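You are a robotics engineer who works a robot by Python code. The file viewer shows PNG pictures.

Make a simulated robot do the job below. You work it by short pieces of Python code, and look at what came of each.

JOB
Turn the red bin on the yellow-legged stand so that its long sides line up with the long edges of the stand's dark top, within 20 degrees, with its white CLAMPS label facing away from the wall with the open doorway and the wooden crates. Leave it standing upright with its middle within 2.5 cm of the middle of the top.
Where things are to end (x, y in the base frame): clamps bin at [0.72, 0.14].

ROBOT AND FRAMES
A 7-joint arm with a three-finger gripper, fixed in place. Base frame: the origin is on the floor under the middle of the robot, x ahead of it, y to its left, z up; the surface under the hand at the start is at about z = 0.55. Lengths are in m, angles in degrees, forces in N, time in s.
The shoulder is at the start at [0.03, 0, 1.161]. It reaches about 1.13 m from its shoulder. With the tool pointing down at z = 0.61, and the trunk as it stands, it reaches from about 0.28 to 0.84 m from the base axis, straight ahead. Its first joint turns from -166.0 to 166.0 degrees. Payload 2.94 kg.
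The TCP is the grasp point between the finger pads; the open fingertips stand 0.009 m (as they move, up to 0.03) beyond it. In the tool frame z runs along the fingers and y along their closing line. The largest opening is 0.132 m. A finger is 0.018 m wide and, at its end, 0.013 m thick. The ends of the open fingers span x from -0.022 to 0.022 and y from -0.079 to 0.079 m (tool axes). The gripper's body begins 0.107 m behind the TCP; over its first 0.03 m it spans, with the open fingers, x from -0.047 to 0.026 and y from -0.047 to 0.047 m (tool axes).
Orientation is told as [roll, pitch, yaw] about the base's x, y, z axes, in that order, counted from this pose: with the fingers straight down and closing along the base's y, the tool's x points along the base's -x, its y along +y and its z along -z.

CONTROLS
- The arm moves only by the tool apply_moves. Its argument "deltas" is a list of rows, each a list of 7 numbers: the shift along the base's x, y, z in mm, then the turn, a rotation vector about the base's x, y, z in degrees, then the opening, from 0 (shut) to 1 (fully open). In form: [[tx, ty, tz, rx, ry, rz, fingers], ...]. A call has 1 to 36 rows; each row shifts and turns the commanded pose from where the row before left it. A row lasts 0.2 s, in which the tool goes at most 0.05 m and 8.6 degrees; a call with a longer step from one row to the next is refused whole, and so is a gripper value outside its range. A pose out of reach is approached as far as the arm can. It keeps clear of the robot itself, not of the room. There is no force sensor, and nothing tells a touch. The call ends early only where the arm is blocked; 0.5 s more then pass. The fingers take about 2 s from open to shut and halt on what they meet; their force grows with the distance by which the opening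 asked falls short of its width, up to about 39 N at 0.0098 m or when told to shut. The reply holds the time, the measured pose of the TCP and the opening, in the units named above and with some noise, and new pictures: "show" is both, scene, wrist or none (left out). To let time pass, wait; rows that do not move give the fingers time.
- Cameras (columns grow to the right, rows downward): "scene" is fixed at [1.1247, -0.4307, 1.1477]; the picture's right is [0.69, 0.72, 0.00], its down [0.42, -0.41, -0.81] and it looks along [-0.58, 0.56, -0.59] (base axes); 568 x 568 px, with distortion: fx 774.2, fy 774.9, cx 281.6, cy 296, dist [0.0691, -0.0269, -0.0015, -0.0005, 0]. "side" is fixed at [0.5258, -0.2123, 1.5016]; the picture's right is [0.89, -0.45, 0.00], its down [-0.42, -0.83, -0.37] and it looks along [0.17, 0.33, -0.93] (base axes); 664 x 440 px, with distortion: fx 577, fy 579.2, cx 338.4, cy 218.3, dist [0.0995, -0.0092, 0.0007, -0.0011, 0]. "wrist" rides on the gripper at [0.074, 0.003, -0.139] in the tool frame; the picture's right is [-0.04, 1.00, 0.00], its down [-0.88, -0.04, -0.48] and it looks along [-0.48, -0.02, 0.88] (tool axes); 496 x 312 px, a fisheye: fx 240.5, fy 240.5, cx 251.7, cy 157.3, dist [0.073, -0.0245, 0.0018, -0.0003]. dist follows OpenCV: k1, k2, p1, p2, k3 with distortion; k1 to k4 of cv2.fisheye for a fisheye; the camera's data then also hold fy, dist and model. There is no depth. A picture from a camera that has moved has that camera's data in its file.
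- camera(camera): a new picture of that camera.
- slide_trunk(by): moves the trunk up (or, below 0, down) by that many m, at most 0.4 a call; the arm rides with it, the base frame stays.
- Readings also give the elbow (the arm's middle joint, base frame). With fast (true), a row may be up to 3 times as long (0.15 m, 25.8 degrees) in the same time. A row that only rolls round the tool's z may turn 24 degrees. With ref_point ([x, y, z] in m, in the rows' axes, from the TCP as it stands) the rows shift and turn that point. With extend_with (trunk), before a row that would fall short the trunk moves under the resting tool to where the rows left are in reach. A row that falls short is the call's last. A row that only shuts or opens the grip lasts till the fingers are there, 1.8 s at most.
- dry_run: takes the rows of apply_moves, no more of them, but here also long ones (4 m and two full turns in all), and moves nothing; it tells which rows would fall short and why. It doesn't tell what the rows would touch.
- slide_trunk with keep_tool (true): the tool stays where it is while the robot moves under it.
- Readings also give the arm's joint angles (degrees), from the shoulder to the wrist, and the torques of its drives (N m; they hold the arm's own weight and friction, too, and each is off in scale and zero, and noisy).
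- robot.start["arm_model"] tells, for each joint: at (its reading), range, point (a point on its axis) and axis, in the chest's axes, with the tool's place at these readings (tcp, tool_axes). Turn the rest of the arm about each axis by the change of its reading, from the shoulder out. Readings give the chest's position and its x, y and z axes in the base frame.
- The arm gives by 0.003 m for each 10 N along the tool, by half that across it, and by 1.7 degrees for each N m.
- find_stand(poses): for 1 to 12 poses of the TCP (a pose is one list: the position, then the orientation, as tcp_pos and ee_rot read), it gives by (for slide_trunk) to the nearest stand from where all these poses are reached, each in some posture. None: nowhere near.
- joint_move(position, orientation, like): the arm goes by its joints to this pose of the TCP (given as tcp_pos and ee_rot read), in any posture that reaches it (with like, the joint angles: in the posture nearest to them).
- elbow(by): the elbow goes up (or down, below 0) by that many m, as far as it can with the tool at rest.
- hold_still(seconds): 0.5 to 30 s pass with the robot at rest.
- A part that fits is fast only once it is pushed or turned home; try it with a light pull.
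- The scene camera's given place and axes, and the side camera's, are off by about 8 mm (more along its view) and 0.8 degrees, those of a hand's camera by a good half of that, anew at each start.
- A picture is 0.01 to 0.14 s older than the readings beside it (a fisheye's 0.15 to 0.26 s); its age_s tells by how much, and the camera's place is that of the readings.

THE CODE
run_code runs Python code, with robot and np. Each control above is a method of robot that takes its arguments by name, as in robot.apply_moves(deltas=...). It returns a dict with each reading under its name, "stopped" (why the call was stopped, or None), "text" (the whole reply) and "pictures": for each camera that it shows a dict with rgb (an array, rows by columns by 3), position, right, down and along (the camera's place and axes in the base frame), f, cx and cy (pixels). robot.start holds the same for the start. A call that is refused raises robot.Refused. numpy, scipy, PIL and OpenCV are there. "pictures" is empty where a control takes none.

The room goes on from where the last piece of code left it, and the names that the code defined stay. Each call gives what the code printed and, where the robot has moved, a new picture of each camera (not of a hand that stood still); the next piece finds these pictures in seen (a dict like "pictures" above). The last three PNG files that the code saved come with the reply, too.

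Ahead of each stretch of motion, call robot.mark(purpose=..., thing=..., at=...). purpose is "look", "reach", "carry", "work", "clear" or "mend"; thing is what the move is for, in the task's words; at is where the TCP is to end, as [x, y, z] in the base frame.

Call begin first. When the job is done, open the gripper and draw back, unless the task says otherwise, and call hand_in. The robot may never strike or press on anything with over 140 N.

Request:
begin()

```text
The code runs in /workdir/runs/start0.
clock: 0.0
tcp_pos: [0.6449, 0.1515, 0.8612]
ee_rot: [-0.1, 0.1, 0.0]
gripper_width: 0.132
joint angles: [-13.8, 29.5, 32.9, 77.4, 0.0, 40.0, 13.8]
joint torques: [-0.52, -33.92, -26.16, -11.74, -0.22, 0.0, -0.07]
elbow: [0.3518, 0.0798, 1.4222]
trunk travel left (down, up): [-0.225, 0.315]
chest position: [0.0067, 0.0028, 1.1602]
chest axes: [[1.0, -0.0002, -0.0055], [0.0002, 1.0, -0.0022], [0.0055, 0.0022, 1.0]]
at 0 s; pictures: scene, wrist, side
```

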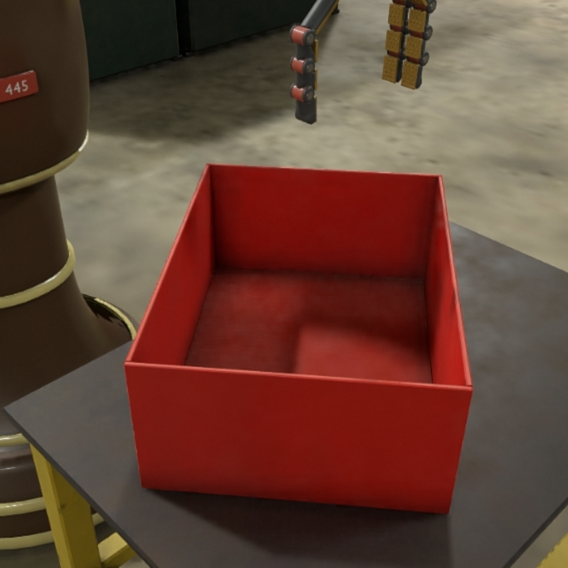

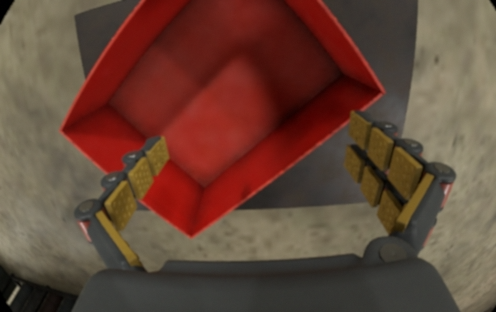

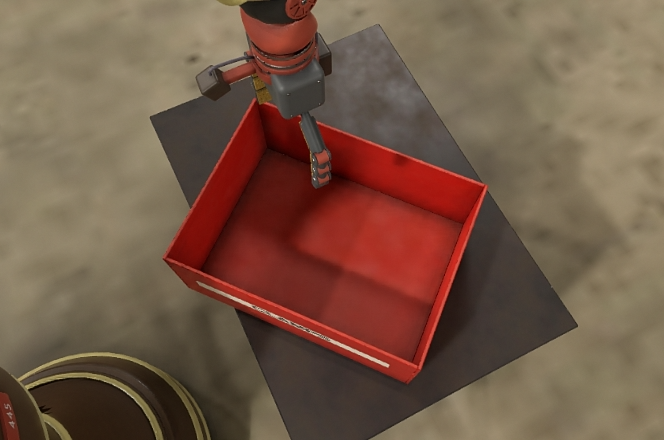

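```python
from PIL import Image
import cv2
print(robot.start.keys())
for k,v in robot.start.items():
    if k!='pictures': print(k,v)
P=robot.start['pictures']
for k,p in P.items():
    print(k,{a:b for a,b in p.items() if a!='rgb'})
    im=Image.fromarray(p['rgb']); im.resize((im.width*2,im.height*2),Image.LANCZOS).save(f'{k}0.png')
```

```text
dict_keys(['stopped', 'text', 'clock', 'tcp_pos', 'ee_rot', 'gripper_width', 'joint angles', 'joint torques', 'elbow', 'trunk travel left (down, up)', 'chest position', 'chest axes', 'pictures', 'arm_model'])
stopped None
text clock: 0.0
tcp_pos: [0.6449, 0.1515, 0.8612]
ee_rot: [-0.1, 0.1, 0.0]
gripper_width: 0.132
joint angles: [-13.8, 29.5, 32.9, 77.4, 0.0, 40.0, 13.8]
joint torques: [-0.52, -33.92, -26.16, -11.74, -0.22, 0.0, -0.07]
elbow: [0.3518, 0.0798, 1.4222]
trunk travel left (down, up): [-0.225, 0.315]
chest position: [0.0067, 0.0028, 1.1602]
chest axes: [[1.0, -0.0002, -0.0055], [0.0002, 1.0, -0.0022], [0.0055, 0.0022, 1.0]]
clock 0.0
tcp_pos [0.6449, 0.1515, 0.8612]
ee_rot [-0.1, 0.1, 0.0]
gripper_width 0.132
joint angles [-13.8, 29.5, 32.9, 77.4, 0.0, 40.0, 13.8]
joint torques [-0.52, -33.92, -26.16, -11.74, -0.22, 0.0, -0.07]
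elbow [0.3518, 0.0798, 1.4222]
trunk travel left (down, up) [-0.225, 0.315]
chest position [0.0067, 0.0028, 1.1602]
chest axes [[1.0, -0.0002, -0.0055], [0.0002, 1.0, -0.0022], [0.0055, 0.0022, 1.0]]
arm_model {'at': [-13.78, 29.46, 32.87, 77.35, 0.0, 40.05, 13.78], 'range': [[-164.0, 164.0], [-84.0, 118.0], [-26.0, 95.0], [2.0, 147.0], [-164.0, 164.0], [-115.0, 115.0], [-172.0, 172.0]], 'point': [[0.0246, -0.0021, -0.1768], [0.0236, -0.0025, 0.0012], [0.1294, 0.0233, 0.1965], [0.3401, 0.0749, 0.2648], [0.4543, 0.1029, 0.1917], [0.6318, 0.1466, -0.0213], [0.6325, 0.1469, -0.0913]], 'axis': [[0.0055, 0.0022, -1.0], [-0.2382, 0.9712, 0.0008], [-0.2382, 0.9712, 0.0008], [-0.2382, 0.9712, 0.0008], [0.6325, 0.1557, -0.7587], [-0.2381, 0.9712, 0.0008], [0.01, 0.0033, -0.9999]], 'slides': [False, False, False, False, False, False, False], 'tcp': [0.6345, 0.1475, -0.2893], 'tool_axes': [[-1.0, 0.0001, -0.01], [0.0001, 1.0, 0.0033], [0.01, 0.0033, -0.9999]]}
scene {'position': array([ 1.1247, -0.4307,  1.1477]), 'right': array([0.6947, 0.7193, 0.    ]), 'down': array([ 0.4216, -0.4072, -0.8102]), 'along': array([-0.5828,  0.5629, -0.5861]), 'f': 774.2, 'cx': 281.6, 'cy': 296.0, 'fy': 774.9, 'dist': array([ 0.0691, -0.0269, -0.0015, -0.0005,  0.    ]), 'model': 'radial', 'age_s': 0.034}
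wrist {'position': array([0.57  , 0.1556, 1.0011]), 'right': array([ 0.0442,  0.9991, -0.0013]), 'down': array([ 0.879 , -0.0383,  0.4753]), 'along': array([ 0.4748, -0.0221, -0.8799]), 'f': 240.5, 'cx': 251.7, 'cy': 157.3, 'fy': 240.5, 'dist': array([ 0.073 , -0.0245,  0.0018, -0.0003]), 'model': 'fisheye', 'age_s': 0.241}
side {'position': array([ 0.5258, -0.2123,  1.5016]), 'right': array([ 0.8921, -0.4519,  0.    ]), 'down': array([-0.4197, -0.8286, -0.3704]), 'along': array([ 0.1674,  0.3304, -0.9289]), 'f': 577.0, 'cx': 338.4, 'cy': 218.3, 'fy': 579.2, 'dist': array([ 0.0995, -0.0092,  0.0007, -0.0011,  0.    ]), 'model': 'radial', 'age_s': 0.045}
at 0 s; pictures: scene0.png, wrist0.png, side0.png
```

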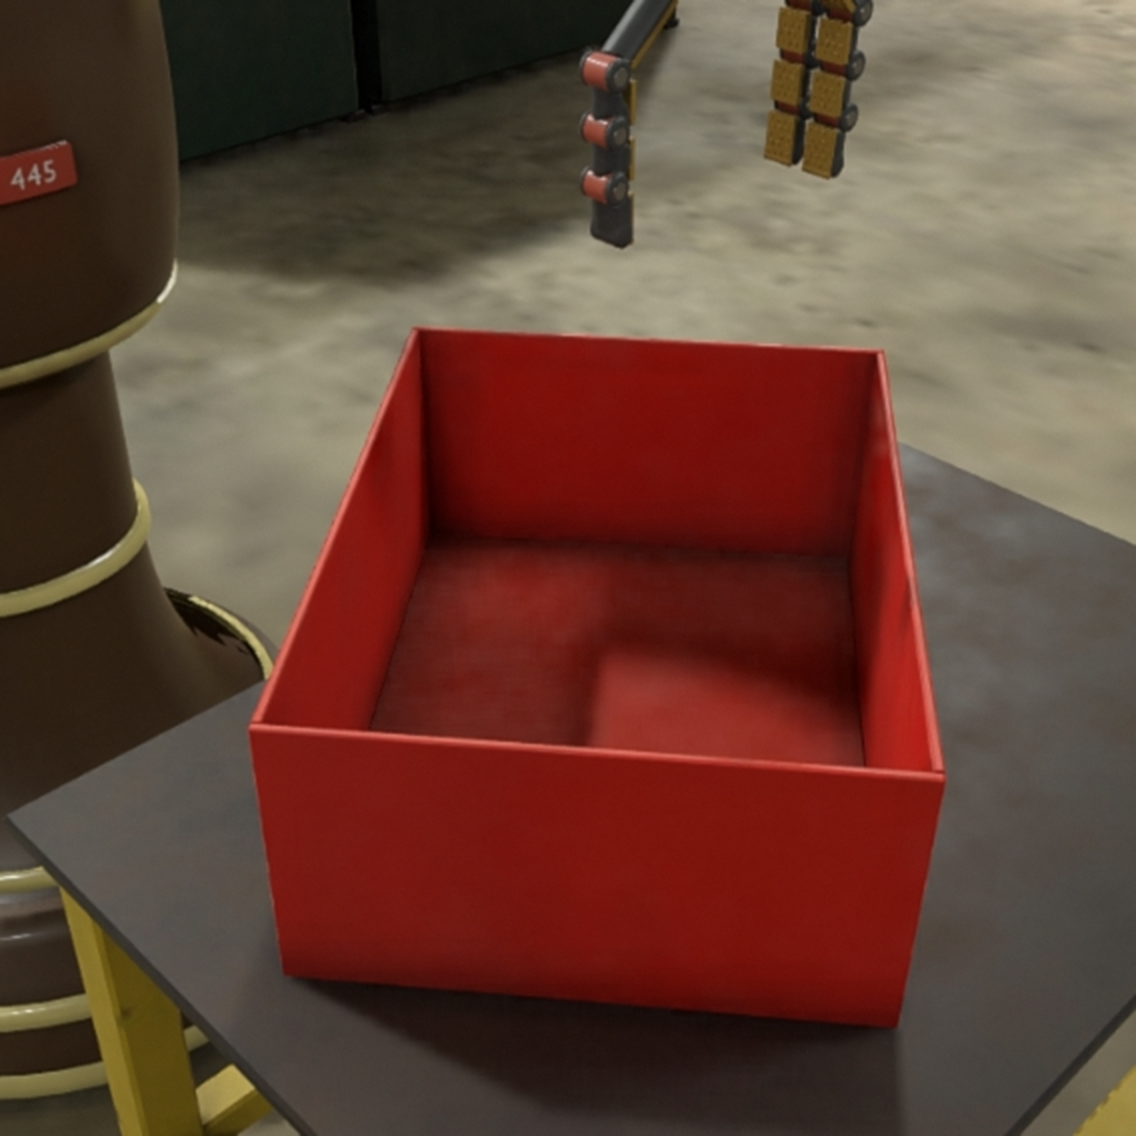

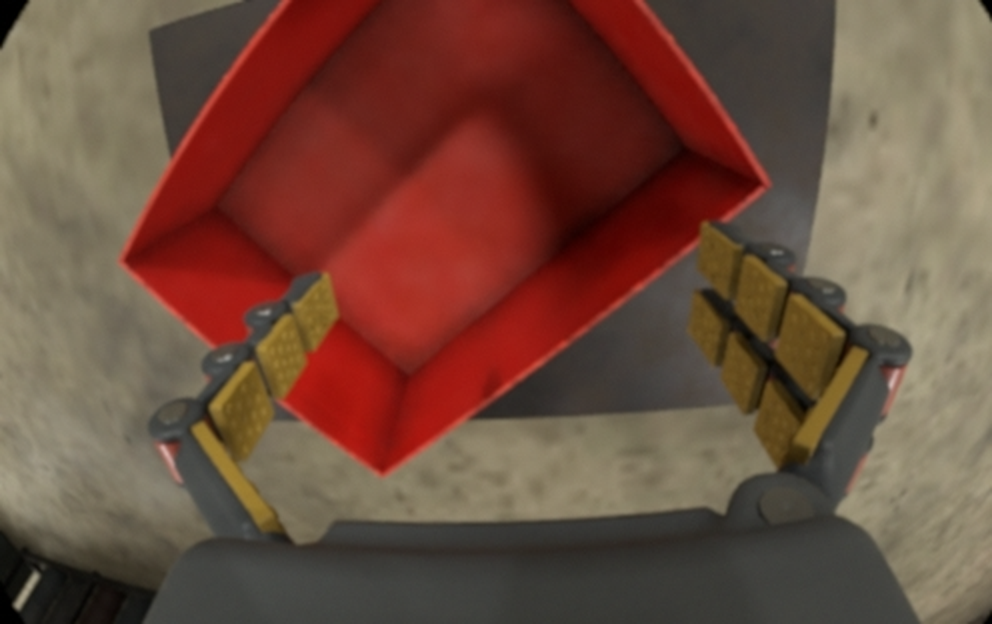

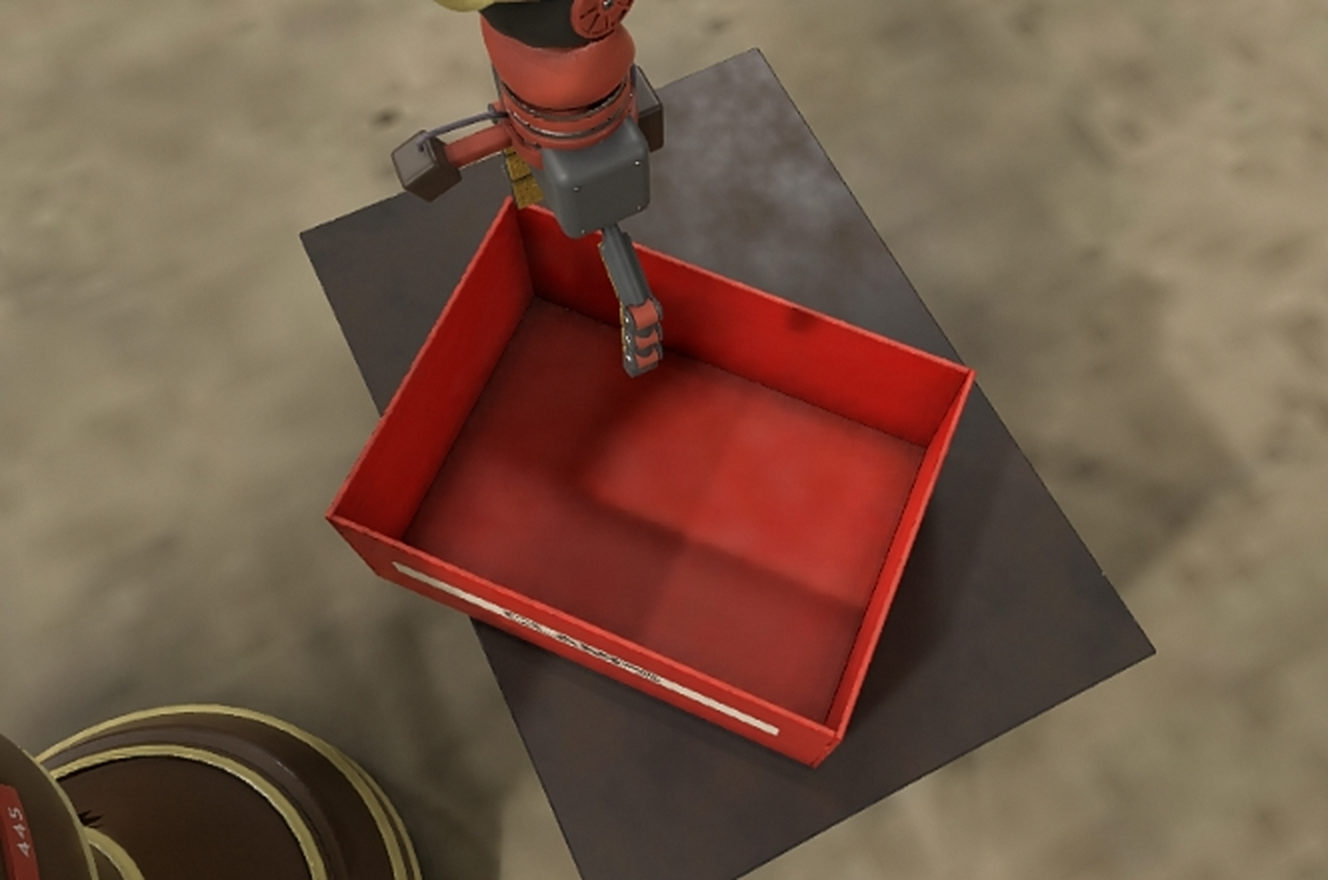

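```python
def Kmat(p): return np.array([[p['f'],0,p['cx']],[0,p.get('fy',p['f']),p['cy']],[0,0,1.]])
def Rm(p): return np.array([p['right'],p['down'],p['along']]).T
def ray(p,uv):
    uv=np.array(uv,float).reshape(-1,1,2)
    if p['model']=='fisheye':
        n=cv2.fisheye.undistortPoints(uv,Kmat(p),np.array(p['dist'],float))
    else:
        n=cv2.undistortPoints(uv,Kmat(p),np.array(p['dist'],float))
    n=n.reshape(-1,2); d=np.c_[n,np.ones(len(n))]@Rm(p).T
    d/=np.linalg.norm(d,axis=1)[:,None]
    return d[0] if len(d)==1 else d
def proj(p,X):
    X=np.array(X,float).reshape(-1,3); c=(X-p['position'])@Rm(p)
    if p['model']=='fisheye':
        r=np.hypot(c[:,0],c[:,1]); th=np.arctan2(r,c[:,2]); k=p['dist']
        td=th*(1+k[0]*th**2+k[1]*th**4+k[2]*th**6+k[3]*th**8)
        return np.c_[p['f']*td*c[:,0]/r+p['cx'],p['fy']*td*c[:,1]/r+p['cy']]
    return cv2.projectPoints(c,np.zeros(3),np.zeros(3),Kmat(p),np.array(p['dist'],float))[0].reshape(-1,2)
def onz(p,uv,z):
    d=ray(p,uv); return p['position']+d*(z-p['position'][2])/d[2]
def tri(*obs):
    A=np.zeros((3,3));b=np.zeros(3)
    for p,uv in obs:
        d=ray(p,uv);M=np.eye(3)-np.outer(d,d);A+=M;b+=M@p['position']
    X=np.linalg.solve(A,b)
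    return X,[np.linalg.norm(np.cross(X-p['position'],ray(p,uv))).round(4) for p,uv in obs]
h=lambda u,v:((u+0.5)/2-0.5,(v+0.5)/2-0.5)
sc,sd,wr=P['scene'],P['side'],P['wrist']
np.set_printoptions(precision=4,suppress=True)
print('A',tri((sc,h(415,328)),(sd,h(327,516))))
print('B',tri((sc,h(884,351)),(sd,h(511,197)),(wr,h(770,185))))
print('C',tri((sc,h(945,775)),(sd,h(975,372)),(wr,h(384,476))))
print('D',tri((sc,h(251,724)),(sd,h(839,742)),(wr,h(122,261))))
print('Dbot',tri((sc,h(285,973)),(sd,h(815,767))))
for uv in [(301,235),(757,48),(1155,652)]: print('stand side',onz(sd,h(*uv),0.55))
print('stand scene',onz(sc,h(6,817),0.55))
print('stand wrist',onz(wr,h(150,32),0.55))
print('bins bot',onz(sc,h(285,973),0.55),onz(sc,h(897,1026),0.55),onz(sd,h(815,767),0.55),onz(sd,h(380,576),0.55))
print('cabinets',onz(sc,h(180,162),0),onz(sc,h(370,110),0),onz(sc,h(590,50),0))
print('wrist corner',ray(wr,h(20,560)),ray(wr,h(140,600)),onz(wr,h(20,550),0),onz(wr,h(140,592),0))
```

```text
A (array([0.4171, 0.1261, 0.7078]), [np.float64(0.0033), np.float64(0.0033)])
B (array([0.6393, 0.3218, 0.7042]), [np.float64(0.0052), np.float64(0.0063), np.float64(0.0083)])
C (array([0.8927, 0.0232, 0.7015]), [np.float64(0.0056), np.float64(0.0064), np.float64(0.0078)])
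D (array([ 0.6663, -0.1688,  0.7006]), [np.float64(0.0079), np.float64(0.0037), np.float64(0.0088)])
Dbot (array([ 0.6669, -0.1746,  0.5527]), [np.float64(0.0022), np.float64(0.0022)])
stand side [0.4739 0.468  0.55  ]
stand side [0.9604 0.4666 0.55  ]
stand side [ 0.9592 -0.2162  0.55  ]
stand scene [ 0.4696 -0.2199  0.55  ]
stand wrist [ 0.475  -0.1967  0.55  ]
bins bot [ 0.6641 -0.1755  0.55  ] [0.8911 0.0139 0.55  ] [ 0.6681 -0.1725  0.55  ] [0.4179 0.1274 0.55  ]
cabinets [-1.6199  1.1432  0.    ] [-1.604   1.6161  0.    ] [-1.5729  2.2631  0.    ]
wrist corner [ 0.5415 -0.8078 -0.2331] [ 0.6911 -0.6577 -0.2997] [ 2.7296 -3.1343  0.    ] [ 2.7652 -1.9619  0.    ]
at 0 s; pictures: none, as the robot has not moved
```

```python
def avg(cam,n=8):
    L=[robot.camera(camera=cam)['pictures'][cam] for _ in range(n)]
    p=dict(L[-1]); p['rgb']=np.mean([l['rgb'].astype(float) for l in L],0); return p
wa=avg('wrist'); sa=avg('scene'); da=avg('side')
def gam(a,g=0.5): return (255*(np.clip(a,0,255)/255.)**g).astype(np.uint8)
Image.fromarray(gam(wa['rgb'][240:312,0:110])).resize((1100,720),Image.BICUBIC).save('w_bl.png')
Image.fromarray(gam(wa['rgb'],0.7)).resize((1488,936),Image.BICUBIC).save('w_all.png')
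Image.fromarray(gam(sa['rgb'][0:150,60:568])).resize((1524,450),Image.BICUBIC).save('s_top.png')
```

```text
at 0 s; pictures: w_bl.png, w_all.png, s_top.png
```

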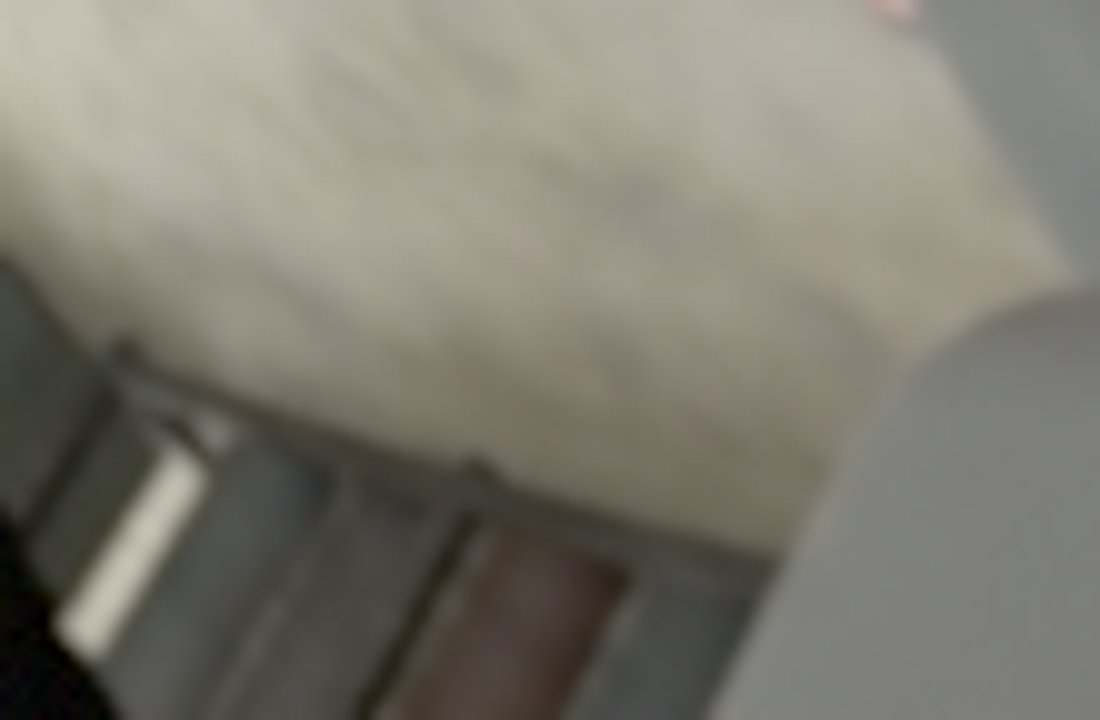

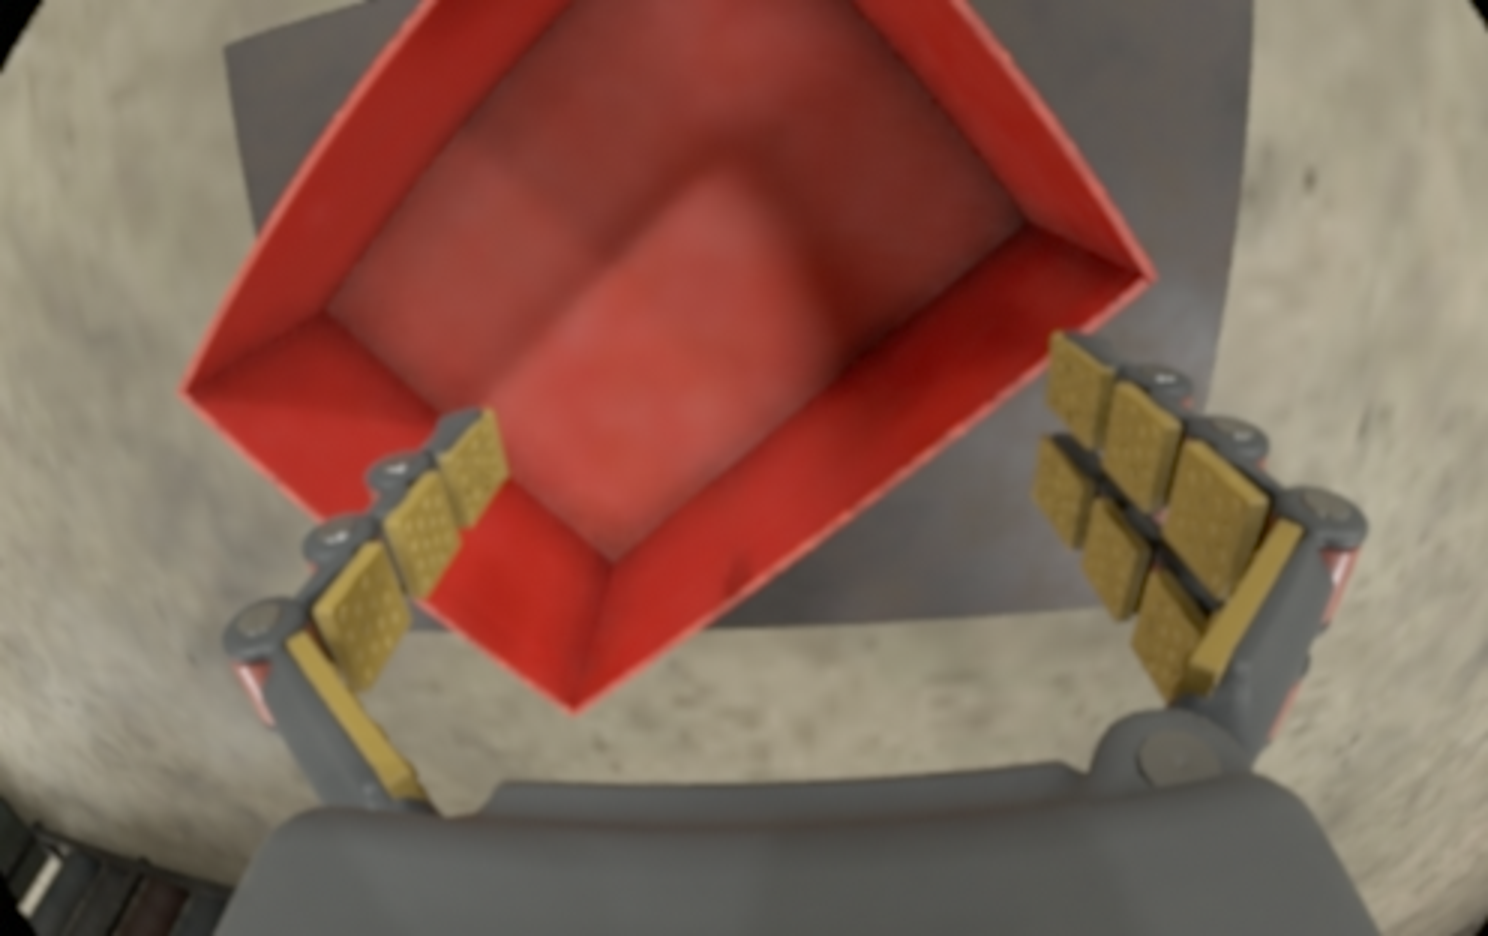

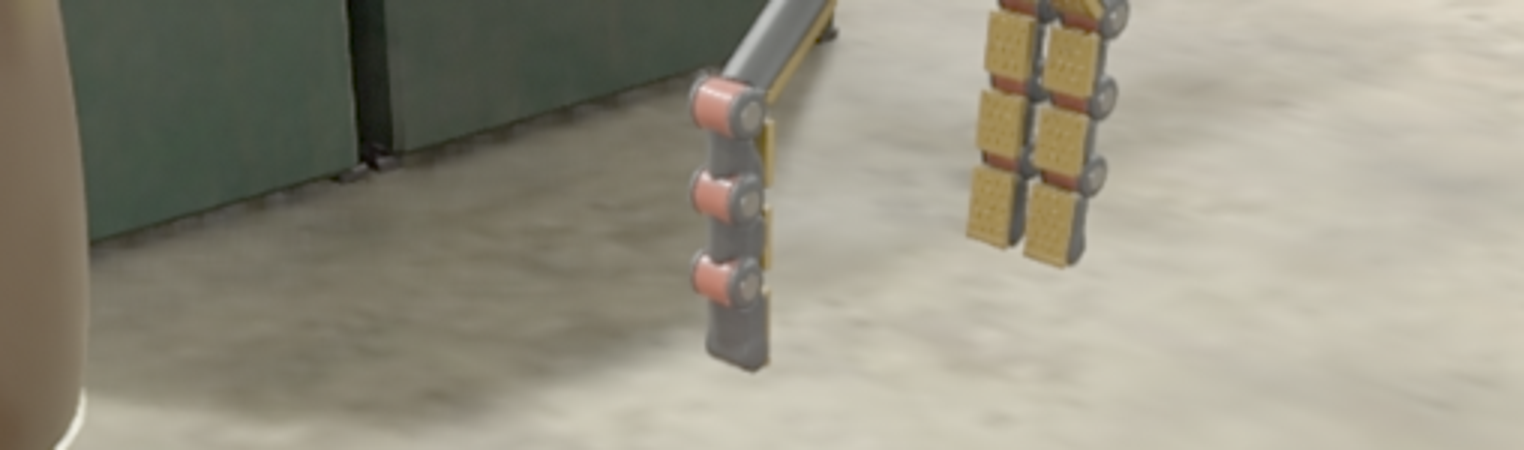

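```python
for uv in [(470,310),(480,295),(490,280),(495,265),(495,200),(460,290),(0,265),(12,275),(48,287),(75,295),(20,308),(70,311)]:
    d=ray(wr,uv); print(uv,'az',np.degrees(np.arctan2(d[1],d[0])).round(1),'el',np.degrees(np.arcsin(d[2])).round(1),onz(wr,uv,0))
for uv in [(567,0),(340,0),(335,12),(450,0),(85,0)]:
    print(uv,onz(sc,uv,0))
Image.fromarray(gam(wa['rgb'][220:312,400:496],0.8)).resize((960,920),Image.BICUBIC).save('w_br.png')
```

```text
(470, 310) az 44.0 el -11.6 [4.0877 3.5566 0.    ]
(480, 295) az 47.2 el -12.9 [3.5406 3.3633 0.    ]
(490, 280) az 50.4 el -14.1 [3.1167 3.2394 0.    ]
(495, 265) az 53.0 el -15.7 [2.7103 2.9926 0.    ]
(495, 200) az 61.9 el -25.1 [1.5794 2.0445 0.    ]
(460, 290) az 44.3 el -16.2 [3.0317 2.5538 0.    ]
(0, 265) az -59.4 el -14.4 [ 2.5532 -3.1989  0.    ]
(12, 275) az -56.3 el -14.5 [ 2.71   -3.0557  0.    ]
(48, 287) az -48.8 el -17.2 [ 2.697  -2.2775  0.    ]
(75, 295) az -43.0 el -18.9 [ 2.7089 -1.8425  0.    ]
(20, 308) az -51.6 el -10.2 [ 4.0418 -4.2217  0.    ]
(70, 311) az -42.5 el -15.4 [ 3.2504 -2.3007  0.    ]
(567, 0) [-0.864   3.5386  0.    ]
(340, 0) [-1.7034  2.7265  0.    ]
(335, 12) [-1.578  2.553  0.   ]
(450, 0) [-1.2967  3.1287  0.    ]
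(85, 0) [-2.6104  1.7571  0.    ]
at 0 s; pictures: w_br.png
```

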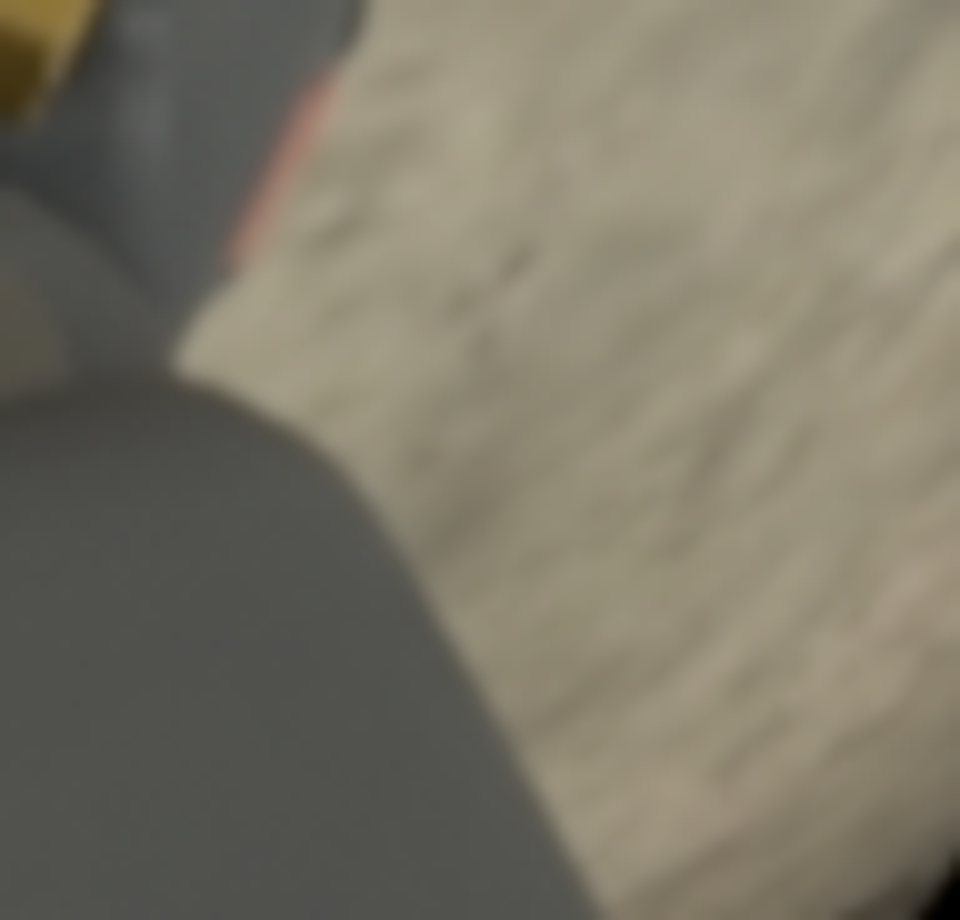

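```python
from scipy.spatial.transform import Rotation as Ro
mask=np.ones((312,496),np.uint8)
cv2.fillPoly(mask,[np.array([(70,312),(95,270),(125,265),(75,215),(105,175),(150,135),(170,140),(170,160),(125,225),(148,270),(165,258),(360,250),(385,235),(343,160),(350,108),(400,120),(457,170),(425,255),(462,312)])],0)
mask[wa['rgb'].sum(2)<25]=0
def cover(R):
    p=dict(wr); 
    for k in ['right','down','along']: p[k]=R.apply(wr[k])
    p['position']=np.zeros(3)
    az,el=np.meshgrid(np.radians(np.arange(180,-180,-1.)),np.radians(np.arange(30,-30,-1.)))
    d=np.stack([np.cos(el)*np.cos(az),np.cos(el)*np.sin(az),np.sin(el)],-1).reshape(-1,3)
    uv=proj(p,d); ok=(uv[:,0]>0)&(uv[:,0]<495)&(uv[:,1]>0)&(uv[:,1]<311)&(d@p['along']>0.3)
    out=np.zeros(len(d),np.uint8); out[ok]=255*mask[uv[ok,1].astype(int),uv[ok,0].astype(int)]
    o=np.dstack([out.reshape(az.shape)]*3); o[30,:]=(255,0,0); o[:,180]=(0,255,0); o[:,135]=o[:,225]=(0,0,255); o[-1]=128
    return o
opts=[(-49.5,25),(-49.5,35),(-49.5,45),(-49.5,55),(-25,45),(-25,55),(0,45),(0,55)]
ims=[cover(Ro.from_euler('y',-t,degrees=True)*Ro.from_euler('z',y,degrees=True)) for y,t in opts]
Image.fromarray(np.vstack(ims)).resize((720,120*len(ims)),Image.NEAREST).save('cov.png')
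```

```text
at 0 s; pictures: cov.png
```

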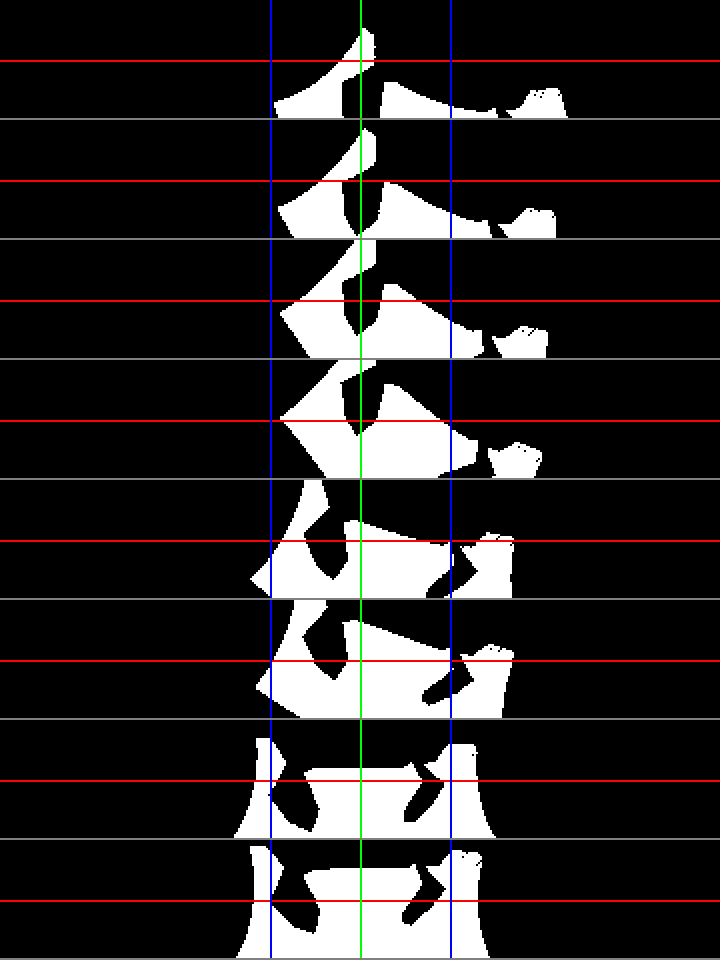

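```python
def RR(rpy): return Ro.from_euler('xyz',rpy,degrees=True)
def rows_from(poses,grips):
    rows=[]
    for (p0,R0),(p1,R1),g in zip(poses[:-1],poses[1:],grips):
        rows.append([*((p1-p0)*1000),*np.degrees((R1*R0.inv()).as_rotvec()),float(g)])
    return [[float(x) for x in r] for r in rows]
def ease(n,a=0.25):
    t=(np.arange(n)+.5)/n; v=np.minimum(1,np.minimum(t,1-t)/a); s=np.r_[0,np.cumsum(v)]; return s/s[-1]
p0=np.array(robot.start['tcp_pos']); R0=Ro.identity()
ax=np.array([-0.2382,0.9712,0]); piv=p0+[0,0,0.16]
S=ease(8); poses=[]
for s in S:
    Rt=Ro.from_rotvec(ax*np.radians(-42*s)); poses.append((piv+Rt.apply(p0-piv),Rt*Ro.from_euler('z',-12*s,degrees=True)))
look_rows=rows_from(poses,[1]*8); look_pose=poses[-1]
print(np.array(look_rows)); print(look_pose[0],look_pose[1].as_euler('xyz',degrees=True))
print(robot.dry_run(deltas=look_rows)['text'])
print(robot.find_stand(poses=[[0.766,0.172,0.66,0,0,-49.5],[0.572,0.14,0.66,0,0,90],[0.542,-0.021,0.66,0,0,-49.5],[0.572,0.14,0.66,0,0,-90]])['text'])
```

```text
[[ 4.7454  1.1639  0.0746  0.4243 -1.6978 -0.5     1.    ]
 [14.1921  3.4808  1.118   1.3616 -5.0712 -1.4962  1.    ]
 [18.6552  4.5754  3.56    2.0214 -6.7108 -1.9677  1.    ]
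 [18.0948  4.438   5.8743  2.2517 -6.6544 -1.9086  1.    ]
 [17.2647  4.2344  8.101   2.4732 -6.6    -1.8211  1.    ]
 [16.1772  3.9677 10.207   2.6828 -6.5486 -1.7064  1.    ]
 [11.2734  2.765   8.9469  2.1402 -4.8803 -1.1885  1.    ]
 [ 3.5751  0.8768  3.2139  0.7362 -1.6213 -0.3767  1.    ]]
[0.7489 0.177  0.9023] [ 21.3853 -37.0507 -19.2407]
every row is in reach
by: -0.1
at 0 s; pictures: scene, wrist, side
```

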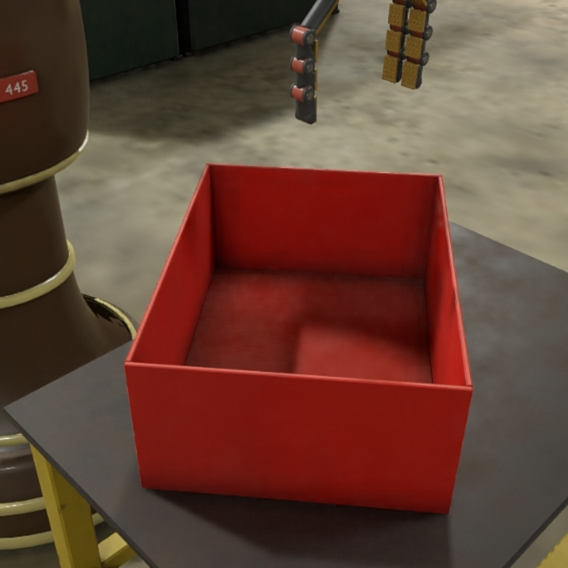

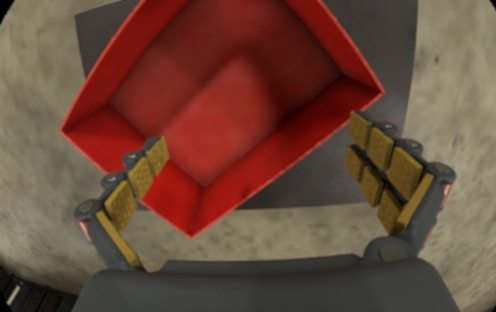

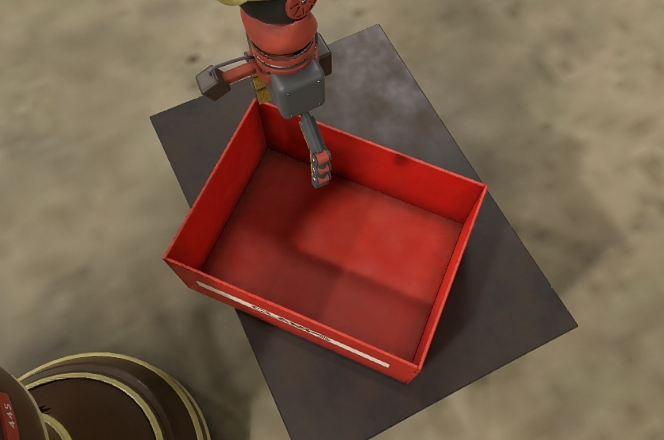

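```python
robot.mark(purpose="look",thing="wall with the open doorway and the wooden crates",at=[float(x) for x in look_pose[0]])
r=robot.apply_moves(deltas=look_rows); print(r['text'])
wl=avg('wrist',6)
def pano(p,az0=75,az1=-75,el0=35,el1=-35,res=0.1):
    az,el=np.meshgrid(np.radians(np.arange(az0,az1,-res)),np.radians(np.arange(el0,el1,-res)))
    d=np.stack([np.cos(el)*np.cos(az),np.cos(el)*np.sin(az),np.sin(el)],-1).reshape(-1,3)
    uv=proj(p,d+p['position']).reshape(*az.shape,2).astype(np.float32)
    return cv2.remap(p['rgb'].astype(np.float32),uv[...,0],uv[...,1],cv2.INTER_CUBIC)
Image.fromarray(gam(pano(wl),0.75)).save('pano.png')
```

```text
clock: 2.7
tcp_pos: [0.7466, 0.1766, 0.9053]
ee_rot: [21.0, -37.0, -19.2]
gripper_width: 0.132
joint angles: [-13.9, 19.8, 44.0, 83.4, 2.0, -9.5, 23.9]
joint torques: [-0.3, -31.26, -28.29, -11.73, -0.1, -1.48, 0.04]
elbow: [0.3151, 0.0711, 1.4313]
joints allow a turn about the tool's z of: [140.0, -200.0]
trunk travel left (down, up): [-0.225, 0.315]
chest position: [0.0049, 0.0024, 1.1605]
chest axes: [[1.0, 0.0, -0.005], [0.0, 1.0, -0.002], [0.005, 0.002, 1.0]]
at 3 s; pictures: scene, wrist, side, pano.png
```

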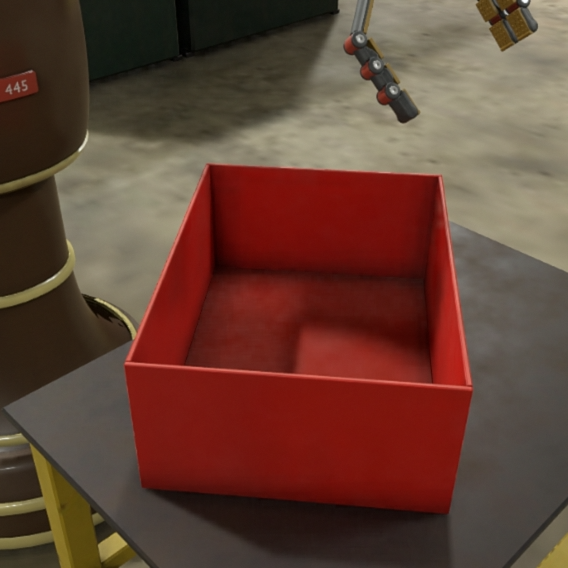

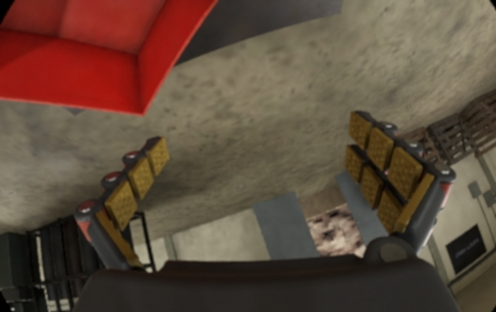

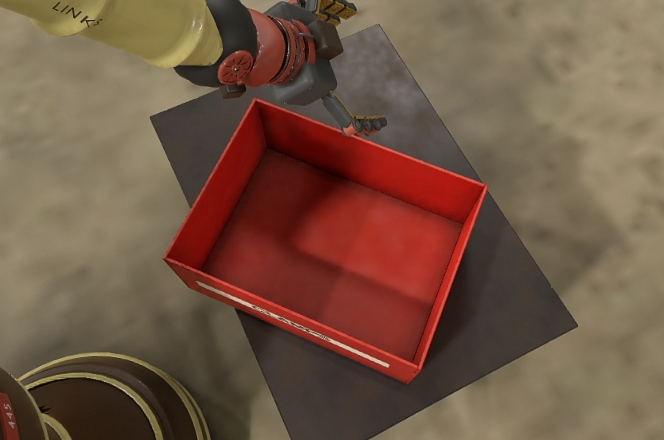

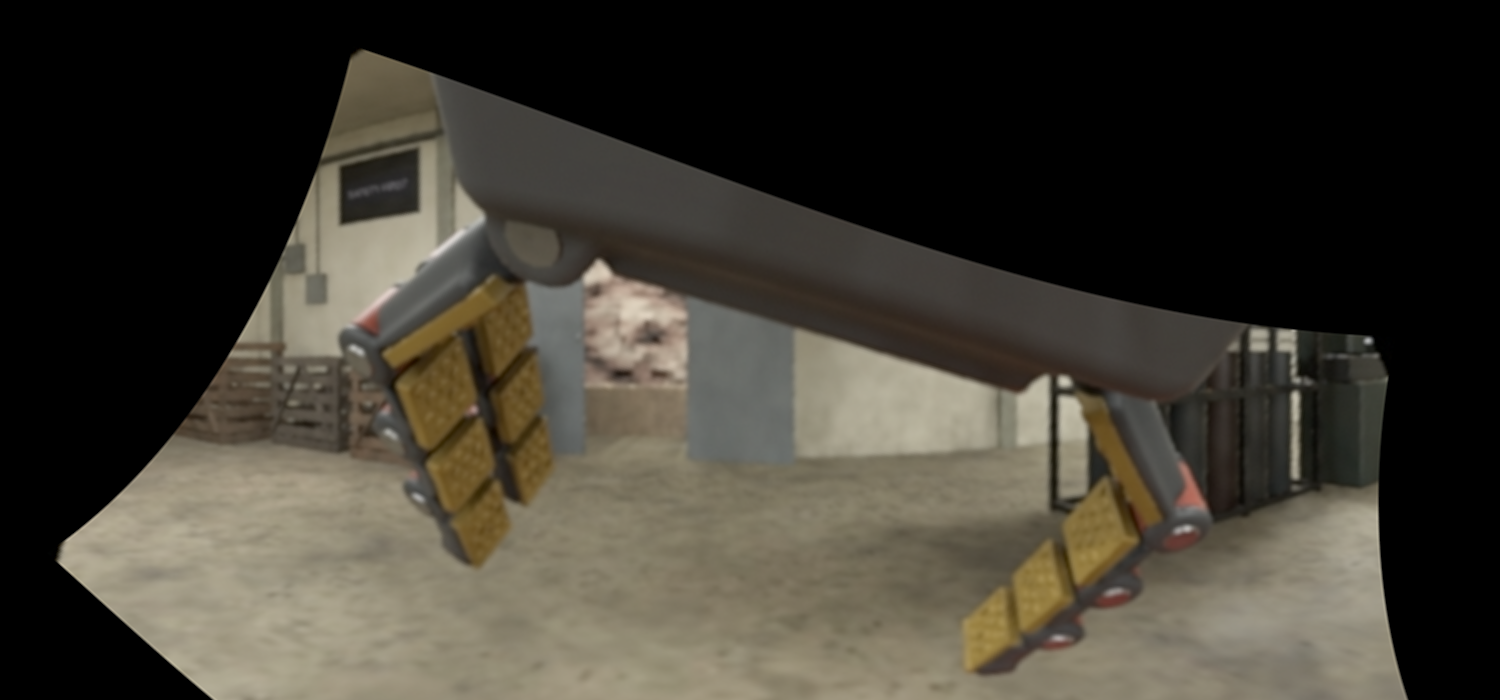

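```python
da1=avg('side',6)
def crops(items,name,hw=14,z=10):
    tiles=[]
    for p,(u,v) in items:
        M=np.array([[z,0,-(u-hw)*z],[0,z,-(v-hw)*z]],float)
        t=cv2.warpAffine(gam(p['rgb'],0.7),M,(2*hw*z,2*hw*z),flags=cv2.INTER_CUBIC)
        c=hw*z
        for a,b in [((c-25,c),(c-6,c)),((c+6,c),(c+25,c)),((c,c-25),(c,c-6)),((c,c+6),(c,c+25))]: cv2.line(t,a,b,(0,255,255),1)
        tiles.append(t)
    while len(tiles)%5: tiles.append(np.zeros_like(tiles[0]))
    Image.fromarray(np.vstack([np.hstack(tiles[i:i+5]) for i in range(0,len(tiles),5)])).save(name)
obs=[('sc','At',h(415,328)),('sc','Bt',h(884,351)),('sc','Ct',h(945,775)),('sc','Dt',h(251,724)),('sc','Db',h(285,973)),
('sc','Cb',h(897,1026)),('sc','S00',h(6,817)),('sd','At',h(327,516)),('sd','Bt',(255,98.5)),('sd','Ct',h(975,372)),
('sd','Dt',h(839,742)),('sd','Db',h(815,767)),('sd','Ab',h(380,576)),('sd','S01',h(301,235)),('sd','S11',h(757,48)),
('sd','S10',h(1155,652)),('w0','Bt',h(770,185)),('w0','Ct',h(384,476)),('w0','Dt',h(122,261)),('w0','S00',h(150,32)),
('w1','Ct',(144,114)),('w1','S10',(76,114)),('w1','S11',(341,13))]
cams={'sc':sa,'sd':da1,'w0':wa,'w1':wl}
crops([(cams[c],uv) for c,n,uv in obs],'crops.png')
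# label unwarp
A_,D_=np.array([0.418,0.1274]),np.array([0.668,-0.1725])
s_,z_=np.meshgrid(np.linspace(0,1,1000),np.linspace(0.71,0.55,400))
X=np.c_[A_[0]+(D_-A_)[0]*s_.ravel(),A_[1]+(D_-A_)[1]*s_.ravel(),z_.ravel()]
uv=proj(da1,X).reshape(400,1000,2).astype(np.float32)
Image.fromarray(gam(cv2.remap(da1['rgb'].astype(np.float32),uv[...,0],uv[...,1],cv2.INTER_CUBIC),0.9)).save('label.png')
```

```text
at 3 s; pictures: crops.png, label.png
```

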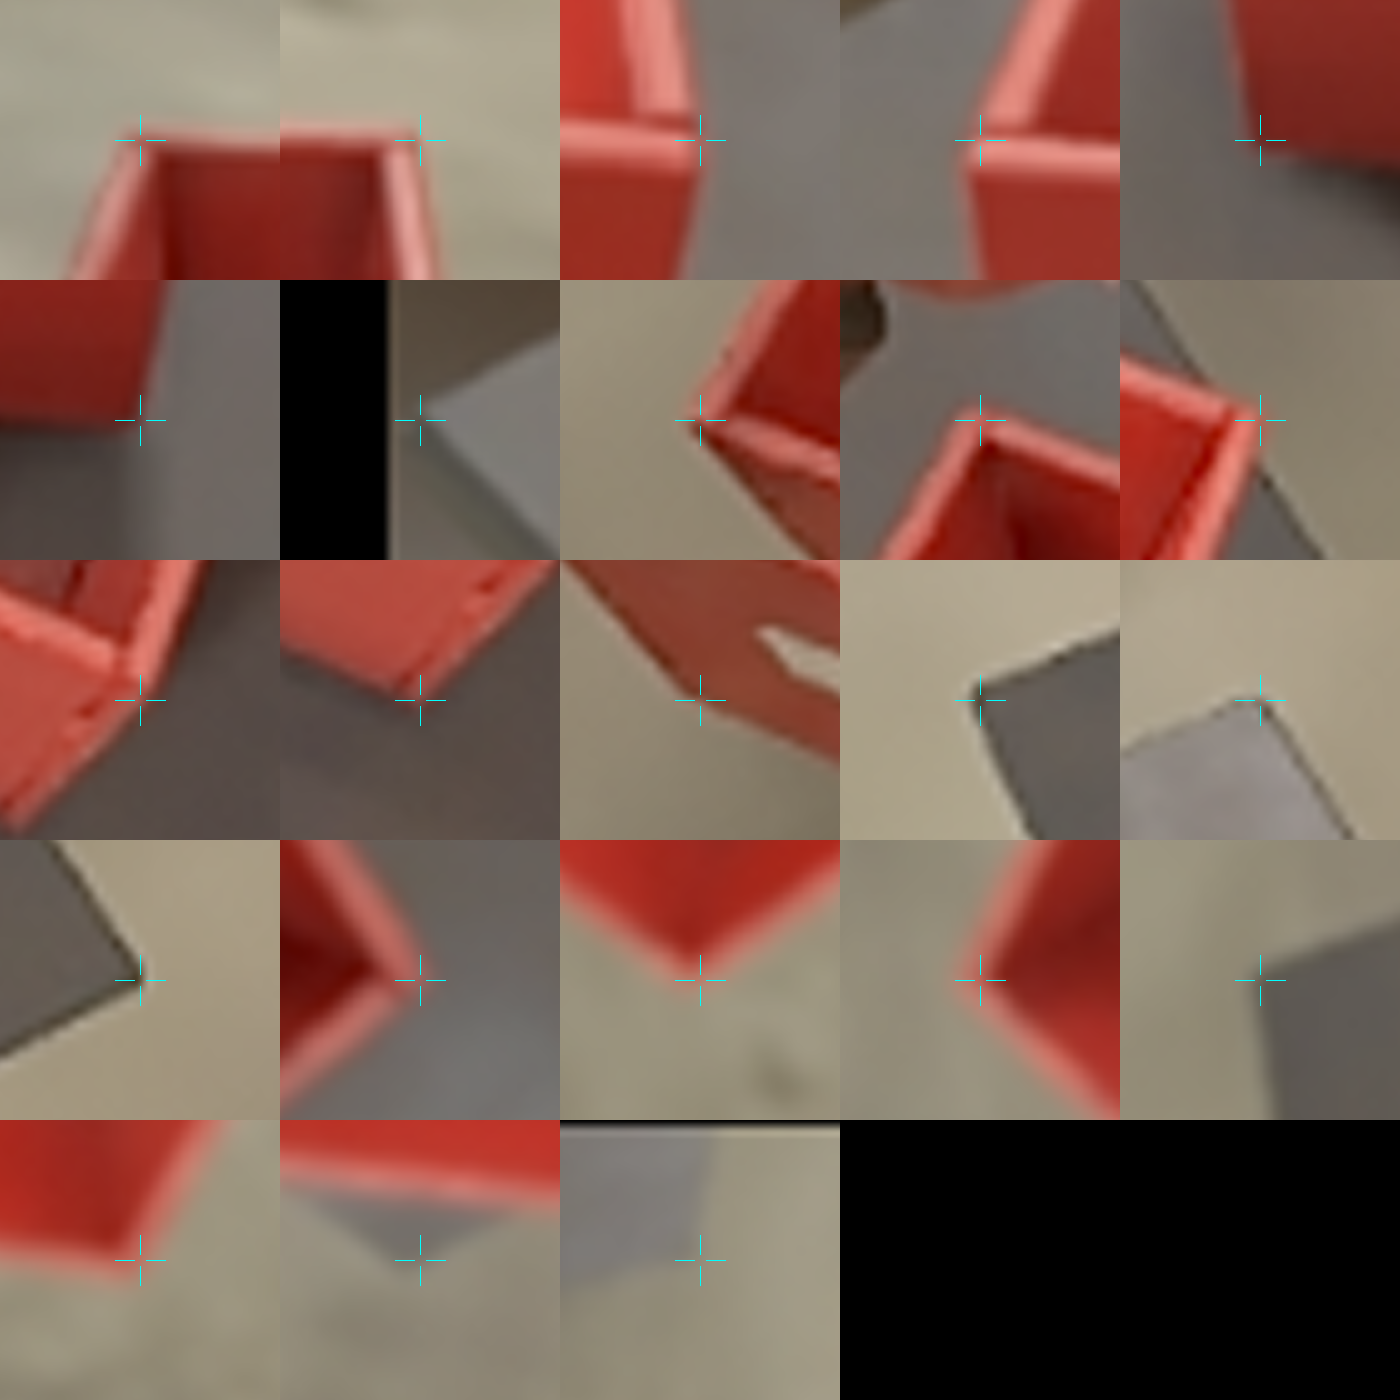

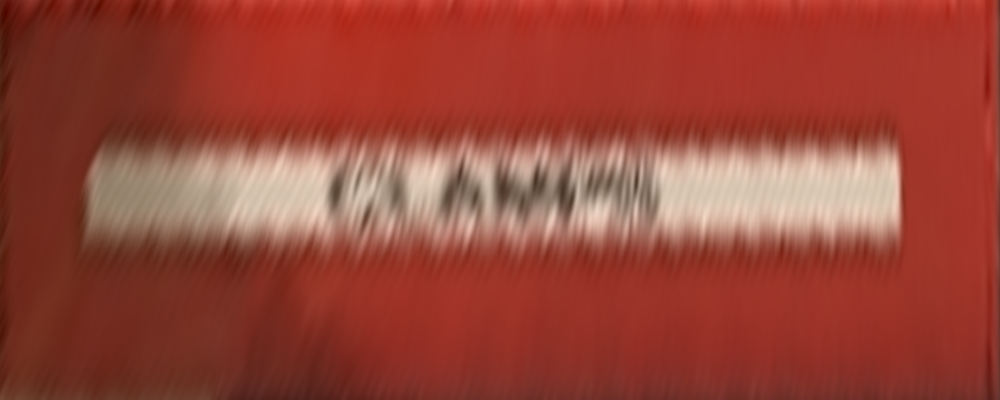

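```python
from scipy.optimize import least_squares
adj=[(-1.3,-0.8),(0,-0.8),(0,0.6),(-1.3,0.4),(-0.8,0.8),(0,1),(0,0),(-1.2,0),(-1,-1.2),(0,-1),(0,0),(-0.7,0),(-0.8,0),(-1,-1),(-0.3,-0.8),(0.3,0),(0.8,-0.3),(-0.5,1.2),(-2,0),(-1,-0.5),(-0.3,2.2),(-1.5,1.8),(-0.3,0)]
obs2=[(c,n,(uv[0]+a[0],uv[1]+a[1])) for (c,n,uv),a in zip(obs,adj)]
def corr(p,d):
    q=dict(p); R=Rm(p); q['position']=p['position']+R@d[:3]; R2=R@Ro.from_rotvec(d[3:]).as_matrix()
    q['right'],q['down'],q['along']=R2.T; return q
def binpts(x,y,a,L,W,H,z):
    # a: direction the label faces
    n=np.array([np.cos(a),np.sin(a)]); t=np.array([-n[1],n[0]]); c=np.array([x,y]); o={}
    for k,(i,j) in dict(A=(1,-1),D=(1,1),B=(-1,-1),C=(-1,1)).items():
        q=c+n*i*W/2+t*j*L/2; o[k+'t']=np.r_[q,z+H]; o[k+'b']=np.r_[q,z]
    return o
def standpts(x,y,a,L,W,z):
    o={}
    for i in (0,1):
        for j in (0,1):
            o[f'S{i}{j}']=np.r_[np.array([x,y])+Ro.from_euler('z',a).apply([(i-.5)*W,(j-.5)*L,0])[:2],z]
    return o
def unpack(v):
    pts={**binpts(*v[:6],v[11]),**standpts(*v[6:12])}
    cc={'sc':corr(sa,v[12:18]),'sd':corr(da1,v[18:24]),'w0':corr(wa,v[24:30]),'w1':corr(wl,v[24:30])}
    return pts,cc
def res(v):
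    pts,cc=unpack(v); r=[]
    for c,n,uv in obs2: r+=list((proj(cc[c],pts[n])[0]-uv)/(0.6 if c[0]=='s' else 1.0))
    sg=np.r_[[.006,.006,.009],np.radians([.6]*3)]
    r+=list(v[12:18]/sg)+list(v[18:24]/sg)+list(v[24:30]/(sg*.55))+[(v[11]-.55)/.005,(v[6]-.72)/.004,(v[7]-.14)/.004]
    return np.array(r)
v0=np.r_[.654,.076,np.radians(220.5),.386,.296,.15,.72,.13,0,.685,.488,.55,np.zeros(18)]
sol=least_squares(res,v0); V=sol.x
print('bin',V[:2],np.degrees(V[2]),V[3:6]); print('stand',V[6:8],np.degrees(V[8]),V[9:12]); print(V[12:].reshape(3,6)); print(res(V).round(1))
pts,cc=unpack(V); print(pts)
cov=np.linalg.inv(sol.jac.T@sol.jac); print(np.sqrt(np.diag(cov))[:12])
```

```text
bin [0.6518 0.0811] 219.88565024685312 [0.3953 0.2974 0.1601]
stand [0.7145 0.1378] -0.06471999823842031 [0.6933 0.4932 0.5503]
[[ 0.0028  0.0001 -0.0007  0.0082  0.0067 -0.0019]
 [-0.0045 -0.0026 -0.0081  0.0045 -0.0019 -0.0017]
 [-0.0026  0.0025 -0.0062  0.0023 -0.0062  0.0045]]
[ 0.6 -0.2 -0.1  0.1  0.2 -0.4 -0.2  0.5  0.5  0.4 -0.4 -0.2 -0.4 -0.3
 -0.6  1.   0.4 -0.2  0.1  0.4 -0.1 -1.1 -0.2  0.7 -0.6  0.   0.7 -0.2
  0.1 -0.1  0.2 -0.6 -0.2  1.   0.1  0.2 -0.6  0.3  0.   0.2  0.1 -0.7
 -0.2 -0.5  0.2 -0.6  0.5  0.  -0.1  0.8  0.6 -0.2 -0.8 -0.4 -0.9  0.4
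 -0.2 -0.2 -0.8  0.8 -1.3  0.4 -1.1  0.8  0.1 -1.4 -0.6]
{'At': array([0.411 , 0.1374, 0.7105]), 'Ab': array([0.411 , 0.1374, 0.5503]), 'Dt': array([ 0.6645, -0.1659,  0.7105]), 'Db': array([ 0.6645, -0.1659,  0.5503]), 'Bt': array([0.6392, 0.3281, 0.7105]), 'Bb': array([0.6392, 0.3281, 0.5503]), 'Ct': array([0.8927, 0.0248, 0.7105]), 'Cb': array([0.8927, 0.0248, 0.5503]), 'S00': array([ 0.4674, -0.2086,  0.5503]), 'S01': array([0.4682, 0.4847, 0.5503]), 'S10': array([ 0.9607, -0.2091,  0.5503]), 'S11': array([0.9615, 0.4841, 0.5503])}
[0.0021 0.0024 0.0036 0.0029 0.0021 0.0013 0.0023 0.0026 0.0036 0.005
 0.0036 0.0034]
at 3 s; pictures: none, as the robot has not moved
```

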